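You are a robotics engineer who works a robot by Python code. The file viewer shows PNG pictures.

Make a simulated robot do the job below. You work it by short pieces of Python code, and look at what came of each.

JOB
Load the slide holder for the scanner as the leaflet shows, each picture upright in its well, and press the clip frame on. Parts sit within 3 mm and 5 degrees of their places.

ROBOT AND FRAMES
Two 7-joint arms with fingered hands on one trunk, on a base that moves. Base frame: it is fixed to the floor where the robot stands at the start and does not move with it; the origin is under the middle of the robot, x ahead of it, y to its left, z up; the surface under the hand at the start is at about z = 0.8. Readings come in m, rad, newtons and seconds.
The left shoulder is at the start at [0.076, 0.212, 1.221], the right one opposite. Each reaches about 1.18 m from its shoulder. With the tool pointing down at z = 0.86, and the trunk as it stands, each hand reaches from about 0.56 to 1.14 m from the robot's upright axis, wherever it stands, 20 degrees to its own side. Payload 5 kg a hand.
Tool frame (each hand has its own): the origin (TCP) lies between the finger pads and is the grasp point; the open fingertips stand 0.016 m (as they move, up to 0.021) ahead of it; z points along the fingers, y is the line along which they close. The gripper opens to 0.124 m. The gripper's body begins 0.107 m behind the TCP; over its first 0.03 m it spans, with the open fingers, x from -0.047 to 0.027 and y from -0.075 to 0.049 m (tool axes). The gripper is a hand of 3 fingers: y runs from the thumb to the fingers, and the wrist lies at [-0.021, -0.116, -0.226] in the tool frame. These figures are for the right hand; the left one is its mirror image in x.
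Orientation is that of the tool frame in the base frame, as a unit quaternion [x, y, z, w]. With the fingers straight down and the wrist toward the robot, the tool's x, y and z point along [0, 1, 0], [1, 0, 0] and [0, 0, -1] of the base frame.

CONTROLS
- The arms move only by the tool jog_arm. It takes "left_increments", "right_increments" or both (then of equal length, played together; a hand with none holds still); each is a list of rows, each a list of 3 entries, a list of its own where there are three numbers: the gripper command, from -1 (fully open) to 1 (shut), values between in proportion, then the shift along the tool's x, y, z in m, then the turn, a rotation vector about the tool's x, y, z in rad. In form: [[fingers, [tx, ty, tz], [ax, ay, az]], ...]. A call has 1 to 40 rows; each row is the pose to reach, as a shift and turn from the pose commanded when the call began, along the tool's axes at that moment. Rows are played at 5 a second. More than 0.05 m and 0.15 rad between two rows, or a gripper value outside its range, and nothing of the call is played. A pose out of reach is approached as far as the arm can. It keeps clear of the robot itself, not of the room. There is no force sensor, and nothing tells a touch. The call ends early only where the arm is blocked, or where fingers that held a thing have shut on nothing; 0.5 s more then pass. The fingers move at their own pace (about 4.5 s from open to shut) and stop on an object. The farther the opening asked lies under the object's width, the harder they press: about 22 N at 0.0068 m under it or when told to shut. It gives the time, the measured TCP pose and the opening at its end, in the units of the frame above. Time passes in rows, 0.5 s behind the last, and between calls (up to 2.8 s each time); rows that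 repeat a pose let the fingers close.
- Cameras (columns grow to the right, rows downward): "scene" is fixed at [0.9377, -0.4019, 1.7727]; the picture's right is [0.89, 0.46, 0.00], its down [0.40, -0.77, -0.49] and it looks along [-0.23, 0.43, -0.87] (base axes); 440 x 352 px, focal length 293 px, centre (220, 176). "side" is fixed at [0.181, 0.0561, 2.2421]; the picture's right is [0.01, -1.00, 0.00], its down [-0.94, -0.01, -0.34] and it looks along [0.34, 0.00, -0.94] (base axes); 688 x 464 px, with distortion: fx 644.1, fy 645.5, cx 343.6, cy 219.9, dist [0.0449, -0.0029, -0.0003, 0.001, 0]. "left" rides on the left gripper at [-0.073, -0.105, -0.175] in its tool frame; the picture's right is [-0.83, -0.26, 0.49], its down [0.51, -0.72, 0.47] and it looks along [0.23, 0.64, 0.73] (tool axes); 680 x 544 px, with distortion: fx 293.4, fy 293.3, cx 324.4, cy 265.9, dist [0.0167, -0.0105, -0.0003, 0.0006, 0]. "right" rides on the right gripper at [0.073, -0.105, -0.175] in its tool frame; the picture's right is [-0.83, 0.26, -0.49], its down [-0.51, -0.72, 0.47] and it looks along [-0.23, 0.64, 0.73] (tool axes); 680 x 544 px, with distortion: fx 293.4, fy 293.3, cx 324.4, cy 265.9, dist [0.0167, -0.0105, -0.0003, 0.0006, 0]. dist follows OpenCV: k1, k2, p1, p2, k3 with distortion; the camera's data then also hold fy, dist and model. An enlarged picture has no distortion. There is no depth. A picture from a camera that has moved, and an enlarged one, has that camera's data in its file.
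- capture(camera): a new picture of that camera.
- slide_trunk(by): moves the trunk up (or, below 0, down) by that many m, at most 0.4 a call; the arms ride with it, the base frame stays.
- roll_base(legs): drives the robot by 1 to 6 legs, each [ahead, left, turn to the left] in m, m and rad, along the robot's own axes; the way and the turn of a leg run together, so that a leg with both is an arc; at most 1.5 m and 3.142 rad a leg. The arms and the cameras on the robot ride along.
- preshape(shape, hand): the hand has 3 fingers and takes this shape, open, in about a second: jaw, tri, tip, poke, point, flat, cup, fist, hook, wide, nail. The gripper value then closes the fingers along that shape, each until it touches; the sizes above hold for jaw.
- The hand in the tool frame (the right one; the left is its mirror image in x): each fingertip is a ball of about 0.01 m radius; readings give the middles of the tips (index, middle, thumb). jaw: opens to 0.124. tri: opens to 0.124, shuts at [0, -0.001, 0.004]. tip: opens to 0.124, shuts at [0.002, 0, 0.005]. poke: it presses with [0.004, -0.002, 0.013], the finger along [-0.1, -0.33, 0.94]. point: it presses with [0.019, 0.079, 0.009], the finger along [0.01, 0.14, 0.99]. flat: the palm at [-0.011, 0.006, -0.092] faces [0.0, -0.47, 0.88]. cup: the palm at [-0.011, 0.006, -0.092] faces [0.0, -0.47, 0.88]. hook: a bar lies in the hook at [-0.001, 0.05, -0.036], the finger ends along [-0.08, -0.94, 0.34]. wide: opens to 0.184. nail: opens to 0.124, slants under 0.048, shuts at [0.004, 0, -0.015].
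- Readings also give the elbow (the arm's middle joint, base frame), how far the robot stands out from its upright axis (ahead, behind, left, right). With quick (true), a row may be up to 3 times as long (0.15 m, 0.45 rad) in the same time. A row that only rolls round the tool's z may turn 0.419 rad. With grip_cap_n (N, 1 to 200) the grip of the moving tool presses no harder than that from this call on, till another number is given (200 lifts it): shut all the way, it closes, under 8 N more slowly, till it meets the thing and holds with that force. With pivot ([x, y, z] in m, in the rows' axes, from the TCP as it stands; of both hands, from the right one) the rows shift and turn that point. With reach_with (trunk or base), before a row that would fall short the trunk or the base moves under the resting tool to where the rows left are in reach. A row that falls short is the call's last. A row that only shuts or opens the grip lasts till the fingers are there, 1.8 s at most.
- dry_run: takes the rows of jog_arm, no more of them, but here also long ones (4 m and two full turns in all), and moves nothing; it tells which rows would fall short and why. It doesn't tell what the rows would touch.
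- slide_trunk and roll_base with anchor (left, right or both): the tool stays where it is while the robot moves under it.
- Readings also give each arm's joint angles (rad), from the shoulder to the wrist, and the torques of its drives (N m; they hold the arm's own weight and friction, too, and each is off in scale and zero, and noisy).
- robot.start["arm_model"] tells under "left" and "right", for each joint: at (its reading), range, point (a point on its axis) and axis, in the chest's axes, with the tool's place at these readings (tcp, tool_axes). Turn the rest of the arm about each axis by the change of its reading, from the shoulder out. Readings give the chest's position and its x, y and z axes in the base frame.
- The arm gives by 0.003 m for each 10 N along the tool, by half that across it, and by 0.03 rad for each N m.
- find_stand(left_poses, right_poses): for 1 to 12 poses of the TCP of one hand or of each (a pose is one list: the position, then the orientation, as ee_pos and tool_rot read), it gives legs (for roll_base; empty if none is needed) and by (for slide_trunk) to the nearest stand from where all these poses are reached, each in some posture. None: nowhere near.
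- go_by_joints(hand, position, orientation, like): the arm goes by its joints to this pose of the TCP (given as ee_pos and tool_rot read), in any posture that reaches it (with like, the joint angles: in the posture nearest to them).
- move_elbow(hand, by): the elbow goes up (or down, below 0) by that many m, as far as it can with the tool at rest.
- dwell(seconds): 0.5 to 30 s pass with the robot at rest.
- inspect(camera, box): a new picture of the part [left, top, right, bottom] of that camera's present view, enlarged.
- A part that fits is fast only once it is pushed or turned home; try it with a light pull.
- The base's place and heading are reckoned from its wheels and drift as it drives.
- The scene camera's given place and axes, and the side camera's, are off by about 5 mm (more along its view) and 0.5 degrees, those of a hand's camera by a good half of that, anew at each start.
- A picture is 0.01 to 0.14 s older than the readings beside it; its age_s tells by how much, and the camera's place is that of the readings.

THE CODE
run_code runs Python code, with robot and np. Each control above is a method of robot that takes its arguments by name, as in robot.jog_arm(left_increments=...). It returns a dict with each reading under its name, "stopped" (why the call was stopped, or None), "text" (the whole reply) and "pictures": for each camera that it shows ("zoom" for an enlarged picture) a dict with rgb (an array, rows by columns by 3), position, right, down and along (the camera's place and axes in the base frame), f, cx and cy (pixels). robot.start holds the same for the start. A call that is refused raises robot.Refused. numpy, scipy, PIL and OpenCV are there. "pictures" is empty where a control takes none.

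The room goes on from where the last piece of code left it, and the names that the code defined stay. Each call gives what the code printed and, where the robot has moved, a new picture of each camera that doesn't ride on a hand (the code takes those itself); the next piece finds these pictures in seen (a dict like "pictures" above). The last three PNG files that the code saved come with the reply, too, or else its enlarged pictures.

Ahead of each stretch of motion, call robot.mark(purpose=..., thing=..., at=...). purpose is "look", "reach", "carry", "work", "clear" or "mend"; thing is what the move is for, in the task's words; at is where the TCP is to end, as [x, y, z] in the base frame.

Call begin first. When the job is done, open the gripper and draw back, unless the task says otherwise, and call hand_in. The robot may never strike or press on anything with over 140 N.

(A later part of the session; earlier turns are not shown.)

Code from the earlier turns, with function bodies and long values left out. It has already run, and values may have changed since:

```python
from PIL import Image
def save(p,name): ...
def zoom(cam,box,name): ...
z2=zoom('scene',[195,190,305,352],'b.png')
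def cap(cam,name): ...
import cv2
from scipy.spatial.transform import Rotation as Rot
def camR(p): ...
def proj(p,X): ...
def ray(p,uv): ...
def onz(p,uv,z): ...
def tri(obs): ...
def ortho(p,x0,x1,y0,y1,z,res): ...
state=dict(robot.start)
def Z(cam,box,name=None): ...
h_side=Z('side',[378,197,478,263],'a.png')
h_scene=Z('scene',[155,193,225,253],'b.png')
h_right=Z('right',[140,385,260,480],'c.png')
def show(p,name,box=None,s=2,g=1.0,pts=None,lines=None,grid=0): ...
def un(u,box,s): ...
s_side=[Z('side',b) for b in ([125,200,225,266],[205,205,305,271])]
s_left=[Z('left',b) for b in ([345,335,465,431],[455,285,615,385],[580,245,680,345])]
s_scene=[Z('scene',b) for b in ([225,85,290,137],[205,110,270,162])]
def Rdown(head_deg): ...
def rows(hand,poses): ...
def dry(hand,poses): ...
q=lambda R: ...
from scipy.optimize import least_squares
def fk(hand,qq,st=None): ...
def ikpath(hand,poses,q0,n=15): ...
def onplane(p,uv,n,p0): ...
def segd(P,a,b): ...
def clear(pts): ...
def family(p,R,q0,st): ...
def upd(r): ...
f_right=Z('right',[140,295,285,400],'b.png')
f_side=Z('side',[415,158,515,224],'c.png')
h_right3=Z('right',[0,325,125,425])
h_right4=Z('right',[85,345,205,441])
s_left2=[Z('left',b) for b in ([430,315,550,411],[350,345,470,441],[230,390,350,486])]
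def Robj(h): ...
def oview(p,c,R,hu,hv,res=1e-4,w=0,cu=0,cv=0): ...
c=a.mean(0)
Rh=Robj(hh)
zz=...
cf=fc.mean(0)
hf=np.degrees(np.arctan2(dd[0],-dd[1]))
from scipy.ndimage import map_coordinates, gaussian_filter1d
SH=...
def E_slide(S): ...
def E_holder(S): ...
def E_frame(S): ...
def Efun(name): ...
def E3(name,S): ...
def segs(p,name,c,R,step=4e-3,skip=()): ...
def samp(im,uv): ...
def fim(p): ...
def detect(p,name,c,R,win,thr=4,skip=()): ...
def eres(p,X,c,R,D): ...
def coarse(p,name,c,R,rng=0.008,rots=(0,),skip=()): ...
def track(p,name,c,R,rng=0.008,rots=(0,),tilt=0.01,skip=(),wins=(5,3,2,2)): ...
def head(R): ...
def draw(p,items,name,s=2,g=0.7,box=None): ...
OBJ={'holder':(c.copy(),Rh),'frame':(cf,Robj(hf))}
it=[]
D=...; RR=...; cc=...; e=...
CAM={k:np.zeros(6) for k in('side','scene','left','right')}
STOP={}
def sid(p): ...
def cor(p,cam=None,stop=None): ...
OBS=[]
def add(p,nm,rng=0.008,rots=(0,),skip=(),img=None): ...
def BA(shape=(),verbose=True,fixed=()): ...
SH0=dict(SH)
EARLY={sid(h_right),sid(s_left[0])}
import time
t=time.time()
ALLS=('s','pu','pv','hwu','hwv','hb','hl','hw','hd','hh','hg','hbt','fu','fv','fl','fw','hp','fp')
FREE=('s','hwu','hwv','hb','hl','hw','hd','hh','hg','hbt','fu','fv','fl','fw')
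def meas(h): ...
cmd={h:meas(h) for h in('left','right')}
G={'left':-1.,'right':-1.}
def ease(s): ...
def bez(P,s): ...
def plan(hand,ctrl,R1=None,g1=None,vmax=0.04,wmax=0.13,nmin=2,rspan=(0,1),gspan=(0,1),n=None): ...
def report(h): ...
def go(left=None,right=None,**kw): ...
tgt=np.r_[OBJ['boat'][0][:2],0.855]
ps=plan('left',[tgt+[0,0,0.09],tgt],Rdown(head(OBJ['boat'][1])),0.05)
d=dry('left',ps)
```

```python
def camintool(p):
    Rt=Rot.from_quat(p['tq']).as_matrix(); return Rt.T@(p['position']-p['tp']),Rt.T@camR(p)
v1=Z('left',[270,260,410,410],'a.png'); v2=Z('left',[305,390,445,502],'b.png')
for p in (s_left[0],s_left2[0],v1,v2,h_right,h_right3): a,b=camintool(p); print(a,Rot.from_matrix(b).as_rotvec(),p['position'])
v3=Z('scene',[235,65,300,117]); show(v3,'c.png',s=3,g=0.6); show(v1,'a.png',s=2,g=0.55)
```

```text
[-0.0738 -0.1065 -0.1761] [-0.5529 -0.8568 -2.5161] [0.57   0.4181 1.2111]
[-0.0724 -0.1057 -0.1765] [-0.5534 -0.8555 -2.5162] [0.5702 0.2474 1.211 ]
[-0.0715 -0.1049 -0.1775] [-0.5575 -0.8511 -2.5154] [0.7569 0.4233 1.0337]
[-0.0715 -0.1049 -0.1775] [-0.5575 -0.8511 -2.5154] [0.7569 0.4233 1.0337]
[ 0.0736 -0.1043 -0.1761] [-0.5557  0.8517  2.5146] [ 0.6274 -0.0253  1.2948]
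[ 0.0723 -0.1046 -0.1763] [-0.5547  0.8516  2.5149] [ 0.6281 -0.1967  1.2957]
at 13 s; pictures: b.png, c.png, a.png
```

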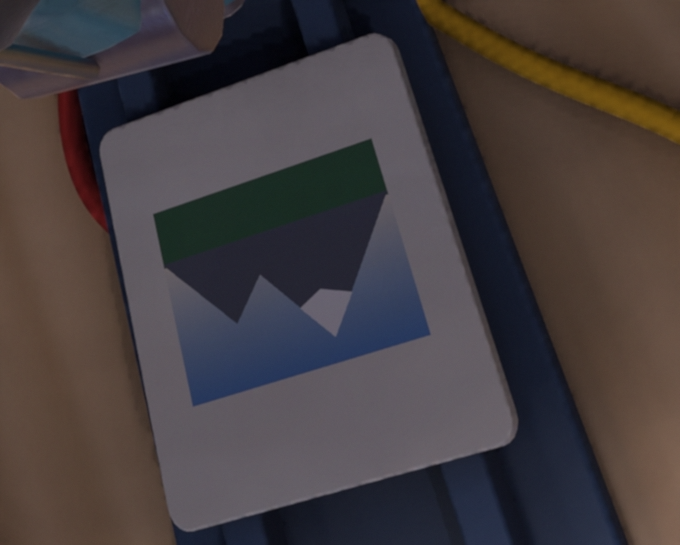

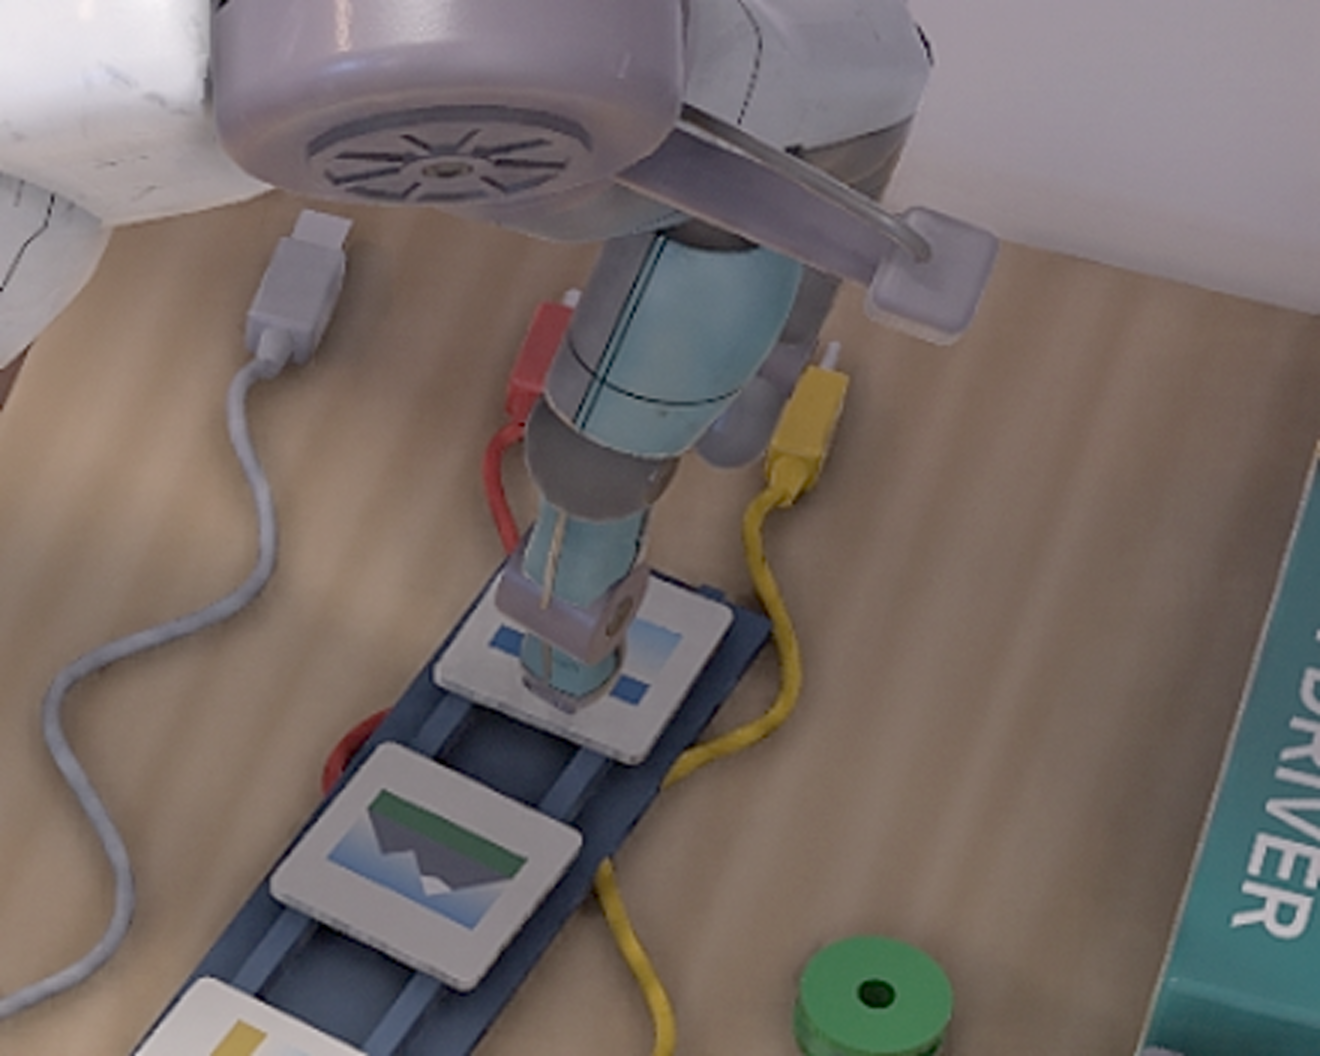

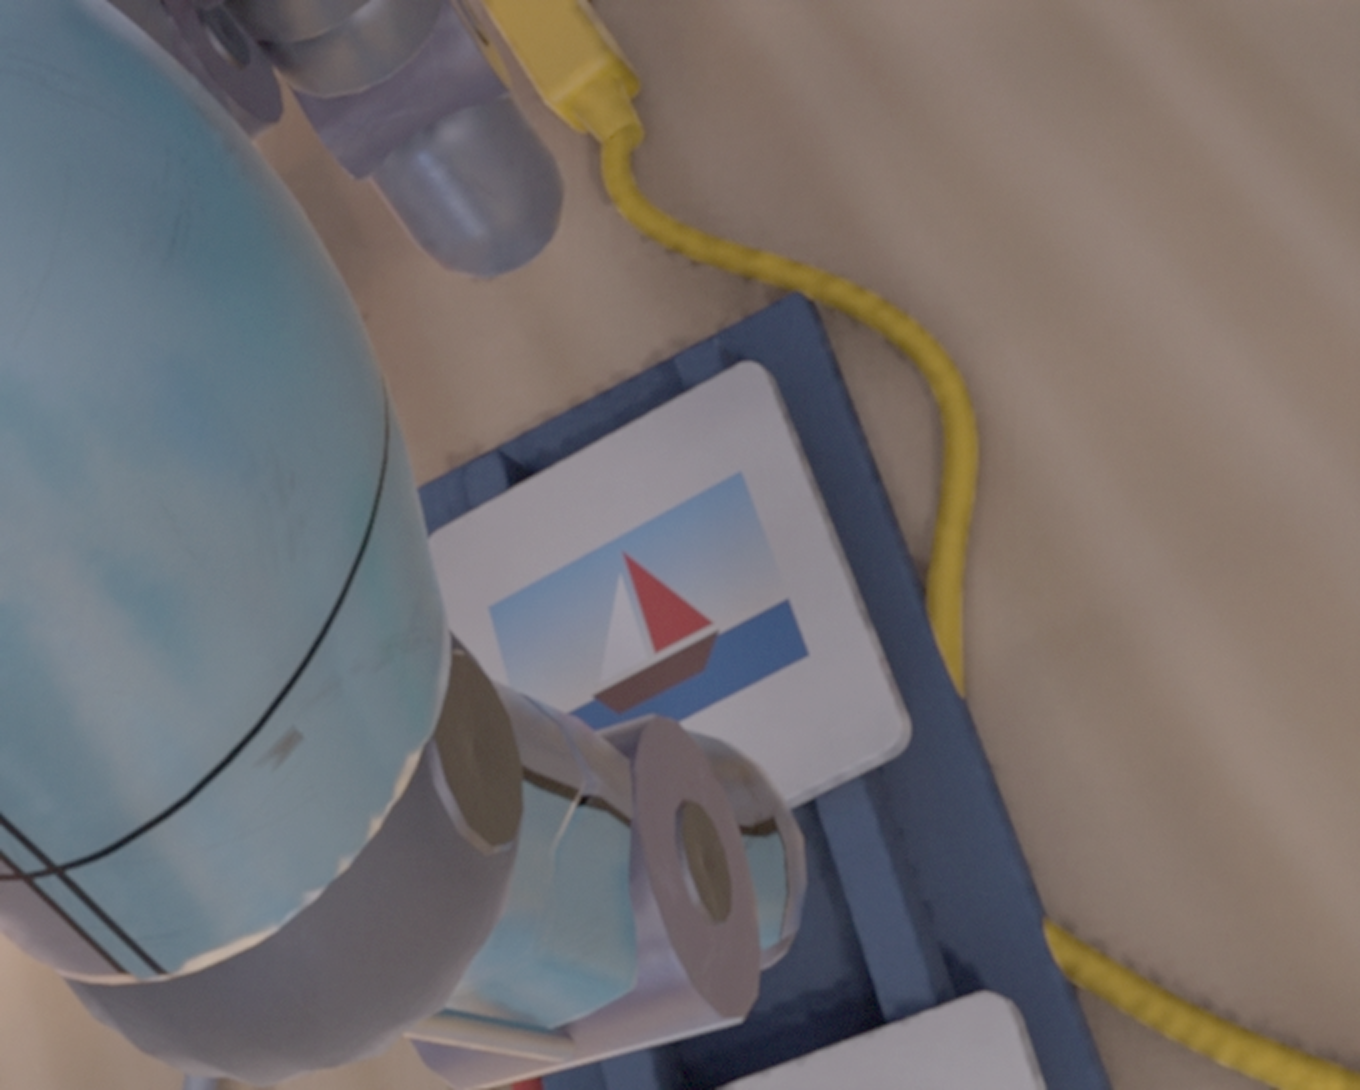

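```python
_detect=detect
def detect(p,name,c,R,win,thr=2,skip=()): return _detect(p,name,c,R,win,thr,skip)
add(v1,'boat',img='a.png'); add(v2,'mnt',img='b.png')
BA(FREE,False); BA(FREE)
CT={'left':(np.array([-0.073,-0.105,-0.176]),Rot.from_rotvec([-0.5548,-0.8530,-2.5153]).as_matrix()),'right':(np.array([0.073,-0.105,-0.176]),Rot.from_rotvec([-0.5548,0.8530,2.5153]).as_matrix())}
def toolof(p):
    a,b=CT[p['cam']]; U,_,Vt=np.linalg.svd(camR(p)); R=U@Vt@b.T; return p['position']-R@a,R
tp,tR=toolof(v1); print(tp,1000*Rot.from_matrix(tR@cmd['left'][1].T).as_rotvec())
def ball(p,c,r):
    v=c-p['position']; v/=np.linalg.norm(v); a=np.cross(v,[0,0,1]); a/=np.linalg.norm(a); b=np.cross(v,a); t=np.linspace(0,2*np.pi,40)[:,None]
    return proj(p,c+r*(a*np.cos(t)+b*np.sin(t)))
T=np.array(state['left_fingertips'])@tR.T+tp
show(v1,'t1.png',s=1.5,g=0.55,lines=[ball(cor(v1),T[i],0.01) for i in(0,2)])
show(v3,'t2.png',s=2.3,g=0.55,lines=[ball(cor(v3),T[i],0.01) for i in(0,2)])
def hcat(fs,name):
    ims=[Image.open(f) for f in fs]; o=Image.new('RGB',(sum(i.width for i in ims),max(i.height for i in ims))); x=0
    for i in ims: o.paste(i,(x,0)); x+=i.width
    import os
    for f in fs: os.remove(f)
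    o.save(name)
hcat(['t1.png','t2.png'],'c.png')
```

```text
left boat [6.7 7.8 1.4] 86.89 21 0.13
   left mnt [-3.1  7.7  1. ] -96.70 27 0.38
cost 1407.9 step 0.175
cost 1394.9 step 0.085
side [-1.6  3.6  6.5  6.9 -3.5  3.1] +- [1.3 2.1 1.7 1.4 0.9 1.7]
scene [3.9 0.8 4.8 4.6 6.5 1.2] +- [2.2 1.6 1.5 1.3 1.7 1.9]
left [-0.3  2.   3.4  2.7 -5.2 -4.4] +- [0.9 0.9 1.4 1.8 1.4 1.6]
right [-6.4 -0.4  0.6  6.2 -1.7  5. ] +- [1.  1.2 1.6 1.8 1.4 1.6]
boat [ 0.6845  0.5348  0.8127 87.5327] +- [0.4 0.4 1.7]
frame [ 0.79   -0.221   0.8094  5.4802] +- [1.2 0.5 1.7]
holder [ 0.6886 -0.127   0.8065  8.0393] +- [1.  0.4 1.7]
house [ 0.6721  0.3826  0.8127 -6.5044] +- [0.4 0.4 1.7]
lh [  0.6602   0.2299   0.8126 -92.5497] +- [0.5 0.4 1.7]
mnt [  0.6792   0.4609   0.8128 -96.4144] +- [0.4 0.4 1.7]
tree [  0.6659   0.3057   0.8127 172.4848] +- [0.4 0.4 1.7]
left [0.6757 0.32   1.0345] [ 0.2  0.2  0.5  0.3 -0.5 -2.9]
left [0.6763 0.4921 1.035 ] [ 0.2 -1.   1.2 -0.9  0.5 -3.1]
left [0.6914 0.531  0.8556] [ 0.  -0.1 -0.9  0.2  0.6  3.7]
right [ 0.7316 -0.099   1.1187] [ 1.  -1.7  0.8 -0.2  0.4 -0. ]
right [ 0.7326 -0.2691  1.1194] [ 0.1  0.3 -0.3  0.3 -0.4 -0.1]
{'s': (24.89, 0.02), 'hwu': (17.94, 0.02), 'hwv': (15.99, 0.02), 'hb': (23.02, 0.02), 'hl': (99.13, 0.04), 'hw': (30.99, 0.02), 'hd': (2.56, 0.11), 'hh': (7.78, 0.14), 'hg': (12.0, 0.01), 'hbt': (4.81, 0.18), 'fu': (21.08, 0.02), 'fv': (19.18, 0.03), 'fl': (97.81, 0.05), 'fw': (26.86, 0.03)}
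[0.6894 0.531  0.8571] [-2.9052 -3.918  -0.7765]
at 13 s; pictures: a.png, b.png
```

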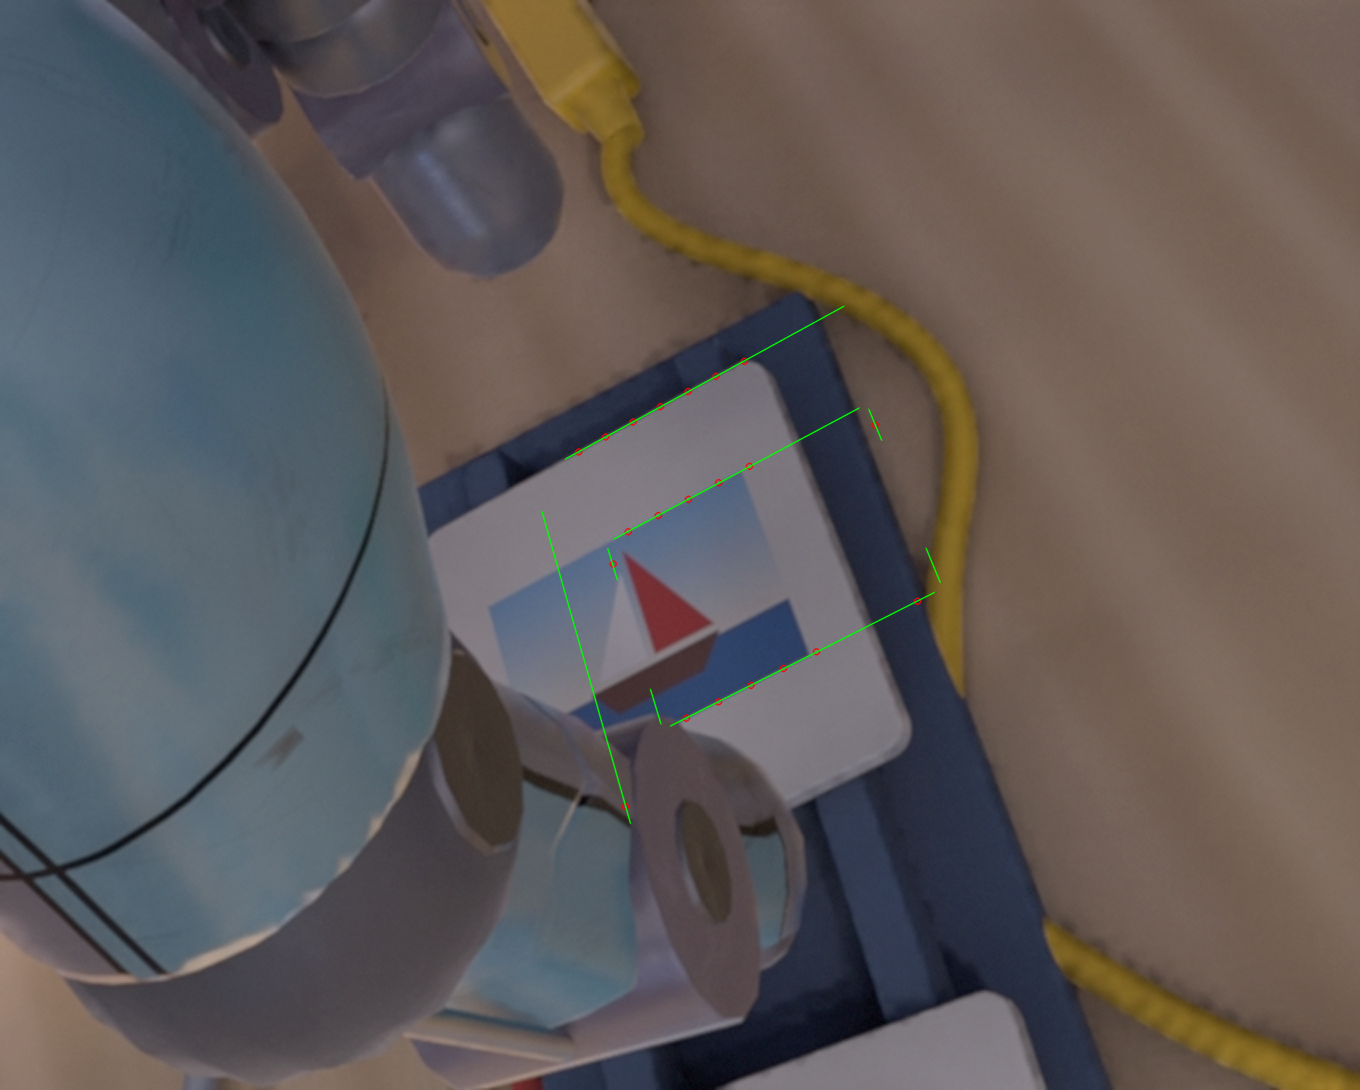

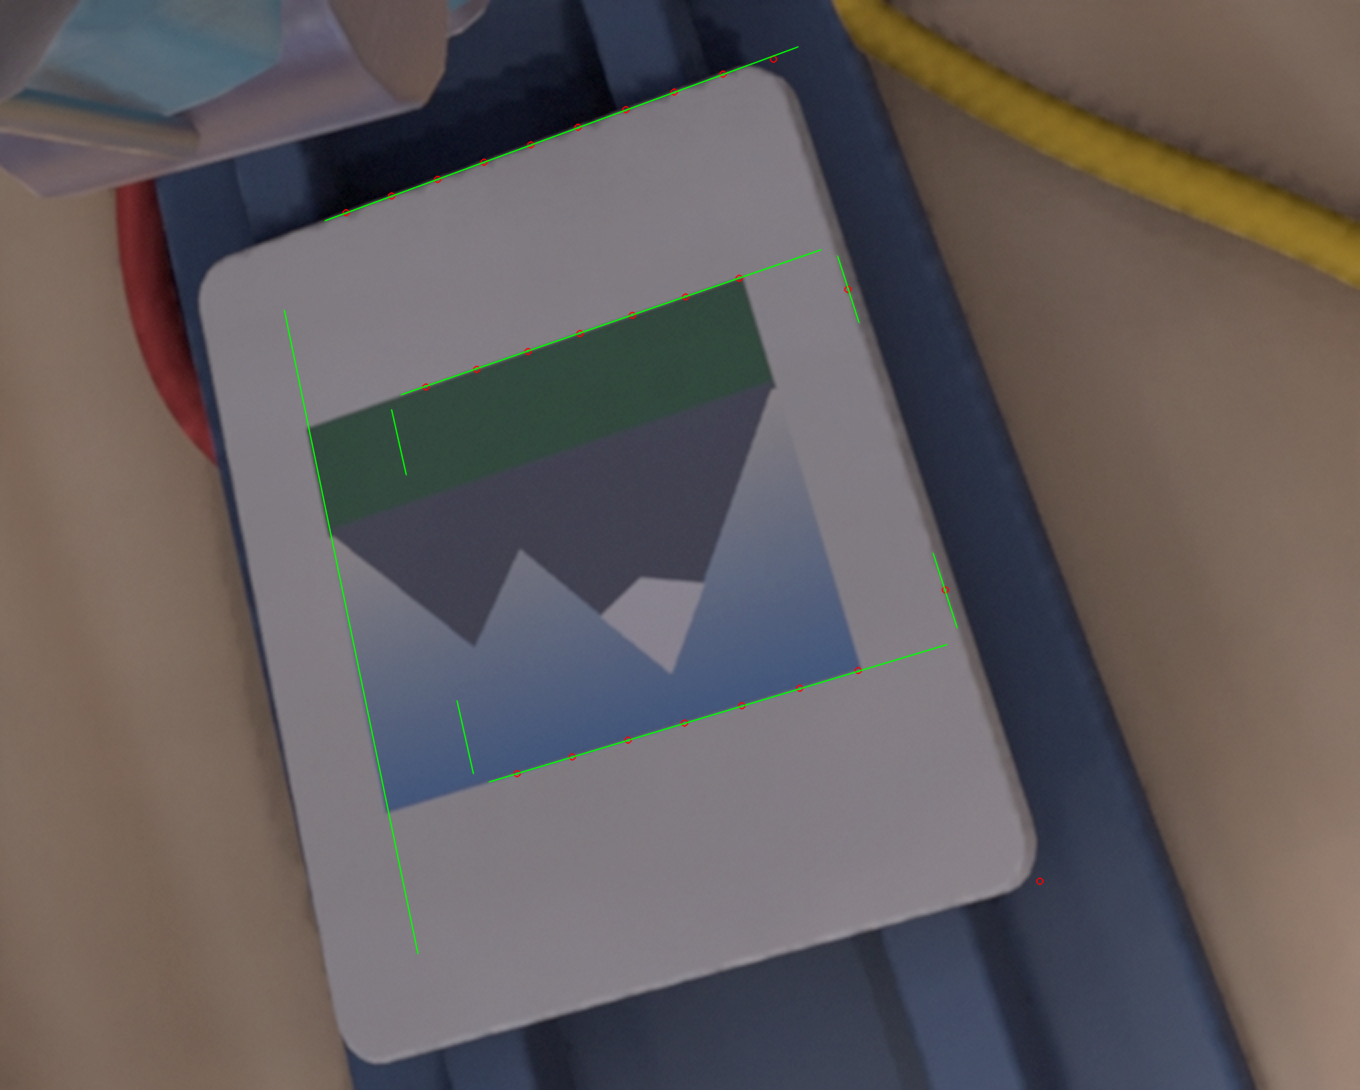

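```python
del OBS[-2:]
add(v1,'boat',0.016,img='t1.png'); add(v2,'mnt',0.016,img='t2.png'); hcat(['t1.png','t2.png'],'a.png')
BA(FREE,False); BA(FREE)
show(v1,'/tmp/t1.png',s=1.5,g=0.55,lines=[ball(cor(v1),T[i],0.01) for i in(0,2)])
show(v3,'/tmp/t2.png',s=2.3,g=0.55,lines=[ball(cor(v3),T[i],0.01) for i in(0,2)])
hcat(['/tmp/t1.png','/tmp/t2.png'],'c.png')
```

```text
left boat [-10.6   4.1  -5.4] 87.22 29 0.26
   left mnt [-8.5  1.1 -0. ] -96.37 40 0.18
cost 336.7 step 0.015
cost 336.5 step 0.001
side [ 3.2  5.2  4.4  5.7 -4.4 -0.2] +- [1.3 2.1 1.7 1.4 0.9 1.7]
scene [ 1.4  1.7  3.6  4.8  4.3 -1.6] +- [2.2 1.6 1.5 1.3 1.7 1.9]
left [ 2.5  2.4 -0.6  0.4 -2.9 -4.3] +- [0.9 0.9 1.4 1.5 1.3 1.5]
right [-3.9  2.6 -0.8  6.8 -3.4  2.1] +- [1.  1.2 1.6 1.8 1.4 1.6]
boat [ 0.6789  0.5313  0.8135 87.7189] +- [0.4 0.4 1.7]
frame [ 0.7872 -0.224   0.8101  5.686 ] +- [1.2 0.5 1.7]
holder [ 0.6854 -0.1304  0.8073  8.2408] +- [1.1 0.4 1.7]
house [ 0.6671  0.3792  0.8134 -6.3042] +- [0.4 0.4 1.7]
lh [  0.6557   0.2265   0.8134 -92.3432] +- [0.5 0.4 1.7]
mnt [  0.6739   0.4575   0.8135 -96.2914] +- [0.4 0.4 1.7]
tree [  0.6612   0.3023   0.8134 172.6917] +- [0.4 0.4 1.7]
left [0.6757 0.32   1.0345] [ 0.2  0.2  0.5  0.4 -0.5  0.4]
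left [0.6763 0.4921 1.035 ] [-0.4 -0.9  0.8 -0.7  0.   0.2]
left [0.6914 0.531  0.8556] [ 0.2 -0.1 -0.7 -0.5  0.4  0.1]
right [ 0.7316 -0.099   1.1187] [ 0.4 -1.8  0.7 -0.1  0.3  0.2]
right [ 0.7326 -0.2691  1.1194] [ 0.   0.2 -0.3  0.3 -0.4  0.1]
{'s': (24.9, 0.02), 'hwu': (17.94, 0.02), 'hwv': (15.98, 0.02), 'hb': (23.02, 0.02), 'hl': (99.13, 0.04), 'hw': (30.99, 0.02), 'hd': (2.55, 0.11), 'hh': (7.77, 0.14), 'hg': (12.0, 0.01), 'hbt': (4.81, 0.18), 'fu': (21.08, 0.02), 'fv': (19.17, 0.03), 'fl': (97.82, 0.05), 'fw': (26.85, 0.03)}
at 13 s; pictures: none, as the robot has not moved
```

View /workdir/runs/start0/a.png

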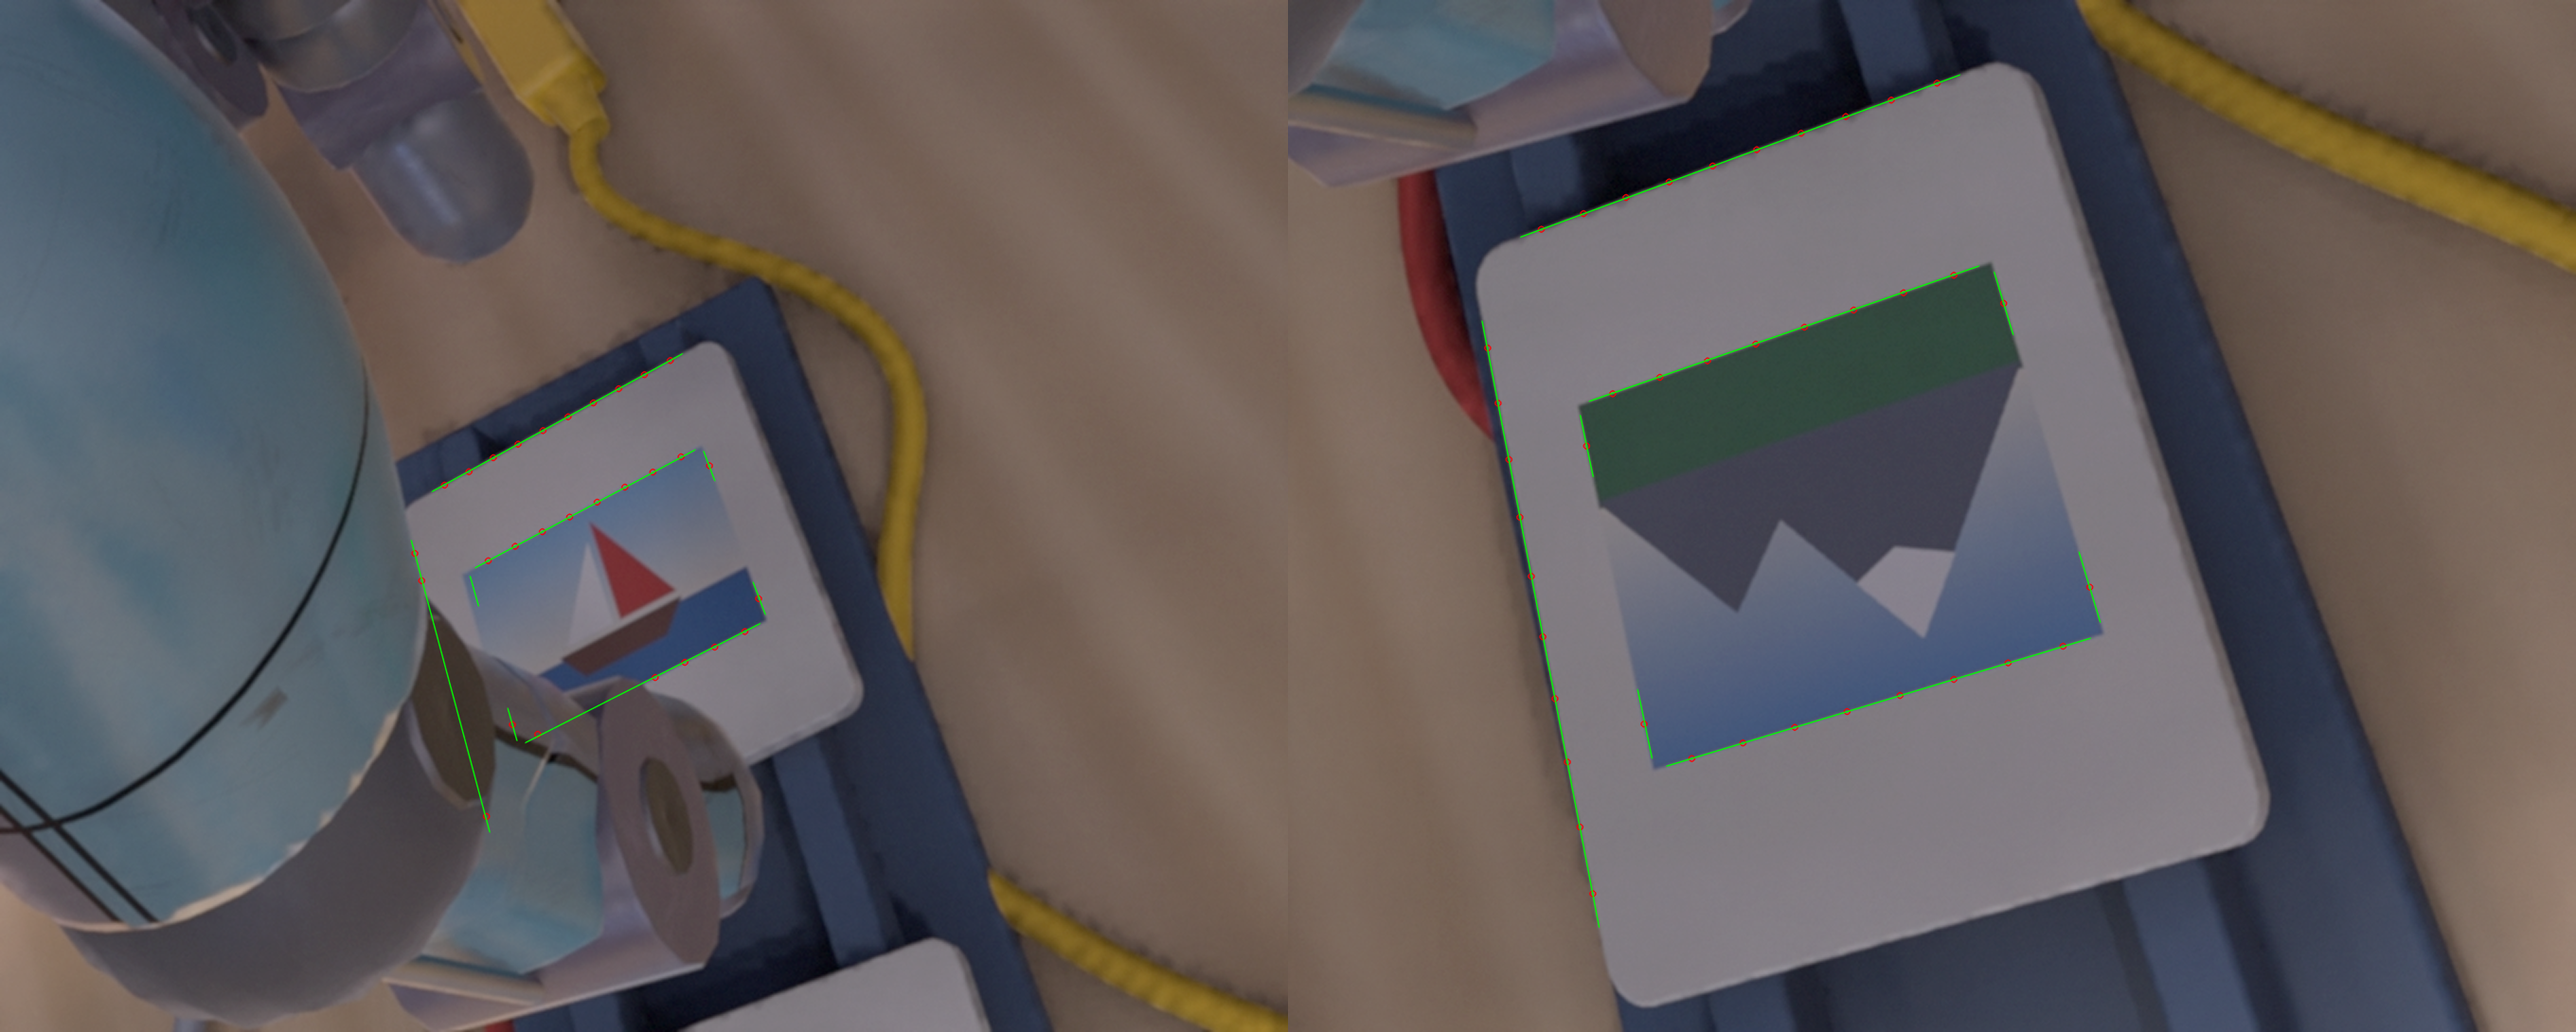

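View /workdir/runs/start0/c.png

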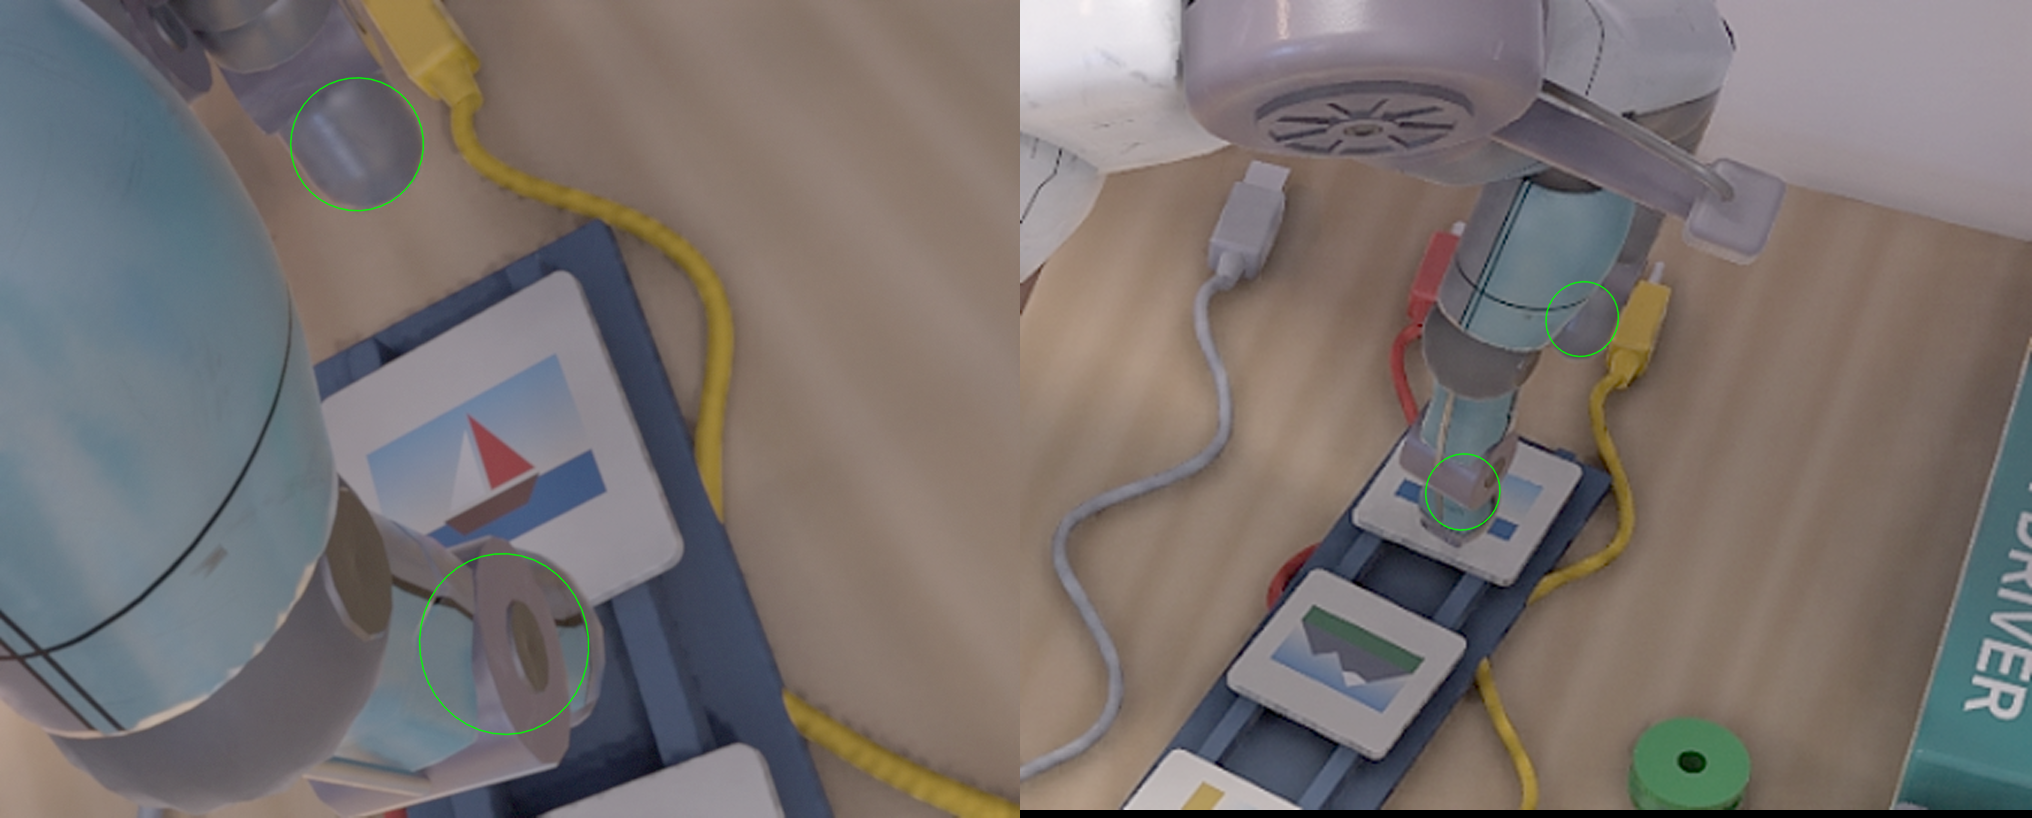

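```python
t1=Z('scene',[250,88,280,112]); 
def ring(p,c,r):
    t=np.linspace(0,2*np.pi,40); return proj(p,c+r*np.c_[np.cos(t),np.sin(t),0*t])
show(t1,'a.png',s=2.5,g=0.55,lines=[ball(cor(t1),T[2],0.011)])
T0=np.array(robot.start['left_fingertips'])@Rdown(0).T+np.array(robot.start['left_ee_pos'])
show(zz,'b.png',[235,100,435,255],s=6,g=0.5,lines=[ball(cor(zz),T0[2],0.011),ball(cor(zz),T0[0],0.009)])
pc=cor(s_left[2]); ps_=cor(s_scene[1]); pd=cor(s_side[1])
show(s_side[1],'c.png',[380,130,688,380],s=4,g=0.6)
u2=lambda u,s:((u[0]+.5)/s-.5,(u[1]+.5)/s-.5)
print('rail end top near corner',tri([(pc,u2((1126,296),2)),(ps_,u2((447,851),3))]))
print('rail end bottom',tri([(pc,u2((1107,326),2)),(ps_,u2((447,868),3))]))
```

```text
Traceback (most recent call last):
  File "code22", line 6, in <module>
    show(zz,'b.png',[235,100,435,255],s=6,g=0.5,lines=[ball(cor(zz),T0[2],0.011),ball(cor(zz),T0[0],0.009)])
                                                            ~~~^^^^
  File "code17", line 7, in cor
    x=CAM[p['cam']] if cam is None else cam
          ~^^^^^^^
TypeError: 'float' object is not subscriptable
at 13 s; pictures: a.png
```

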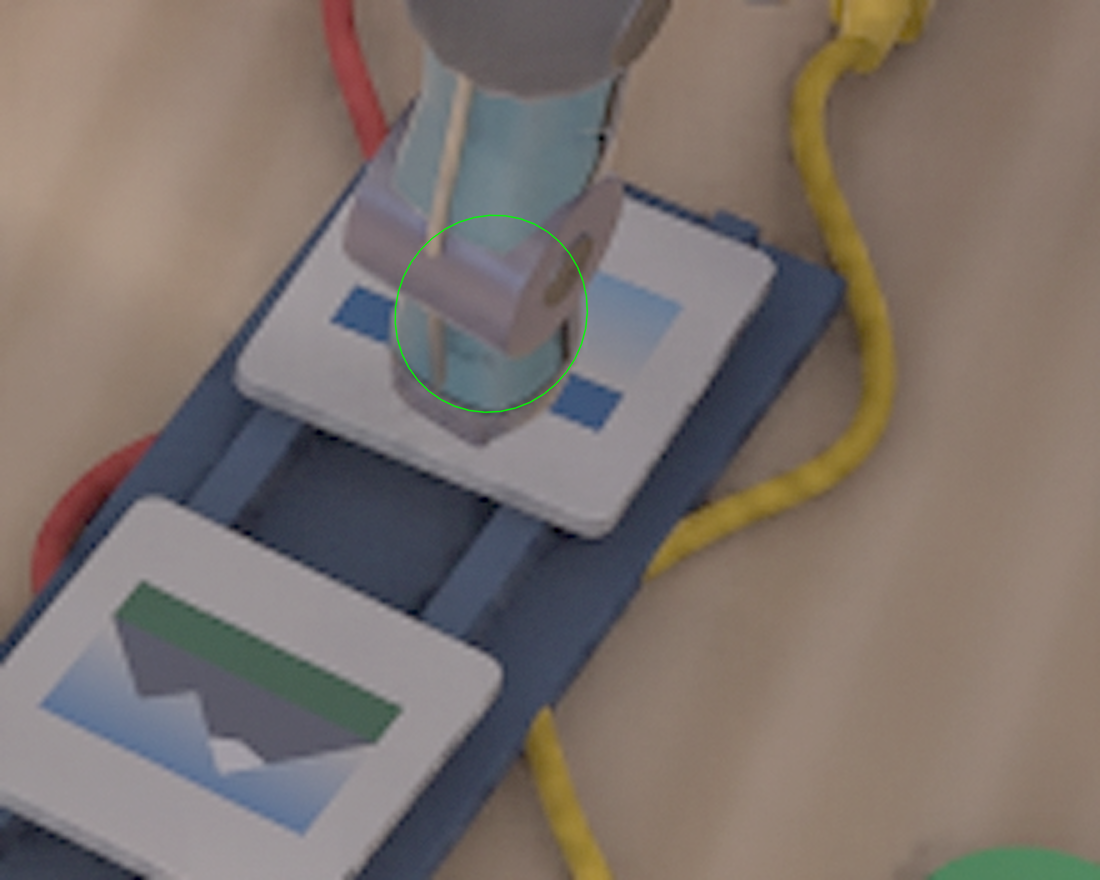

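```python
t2=Z('right',[265,390,365,470]); t3=Z('side',[505,172,541,200]); t4=Z('scene',[135,215,205,271])
tpr,tRr=toolof(t2); TR=np.array(state['right_fingertips'])@tRr.T+tpr
show(t2,'/tmp/t1.png',s=1,g=0.7,lines=[ball(cor(t2),TR[2],0.011)]); show(t3,'/tmp/t2.png',s=1,g=0.7,lines=[ball(cor(t3),TR[2],0.011)]); hcat(['/tmp/t1.png','/tmp/t2.png'],'d.png')
Image.fromarray(np.array(Image.open('d.png'))).save('a.png')
show(t4,'b.png',s=2.5,g=0.7,lines=[ball(cor(t4),TR[i],r) for i,r in enumerate((.009,.009,.011))])
pc=cor(s_left[2]); ps_=cor(s_scene[1]); pd=cor(s_side[1])
show(s_side[1],'c.png',[380,130,688,380],s=4,g=0.6)
u2=lambda u,s:((u[0]+.5)/s-.5,(u[1]+.5)/s-.5)
print('rail end top near corner',tri([(pc,u2((1126,296),2)),(ps_,u2((447,851),3))]))
print('rail end bottom',tri([(pc,u2((1107,326),2)),(ps_,u2((447,868),3))]))
```

```text
rail end top near corner (array([0.6665, 0.1947, 0.8088]), [np.float64(0.00033368455584602844), np.float64(0.0003336845558461365)])
rail end bottom (array([0.6664, 0.1948, 0.8029]), [np.float64(0.00013120808378842616), np.float64(0.00013120808378806246)])
at 13 s; pictures: a.png, b.png, c.png
```

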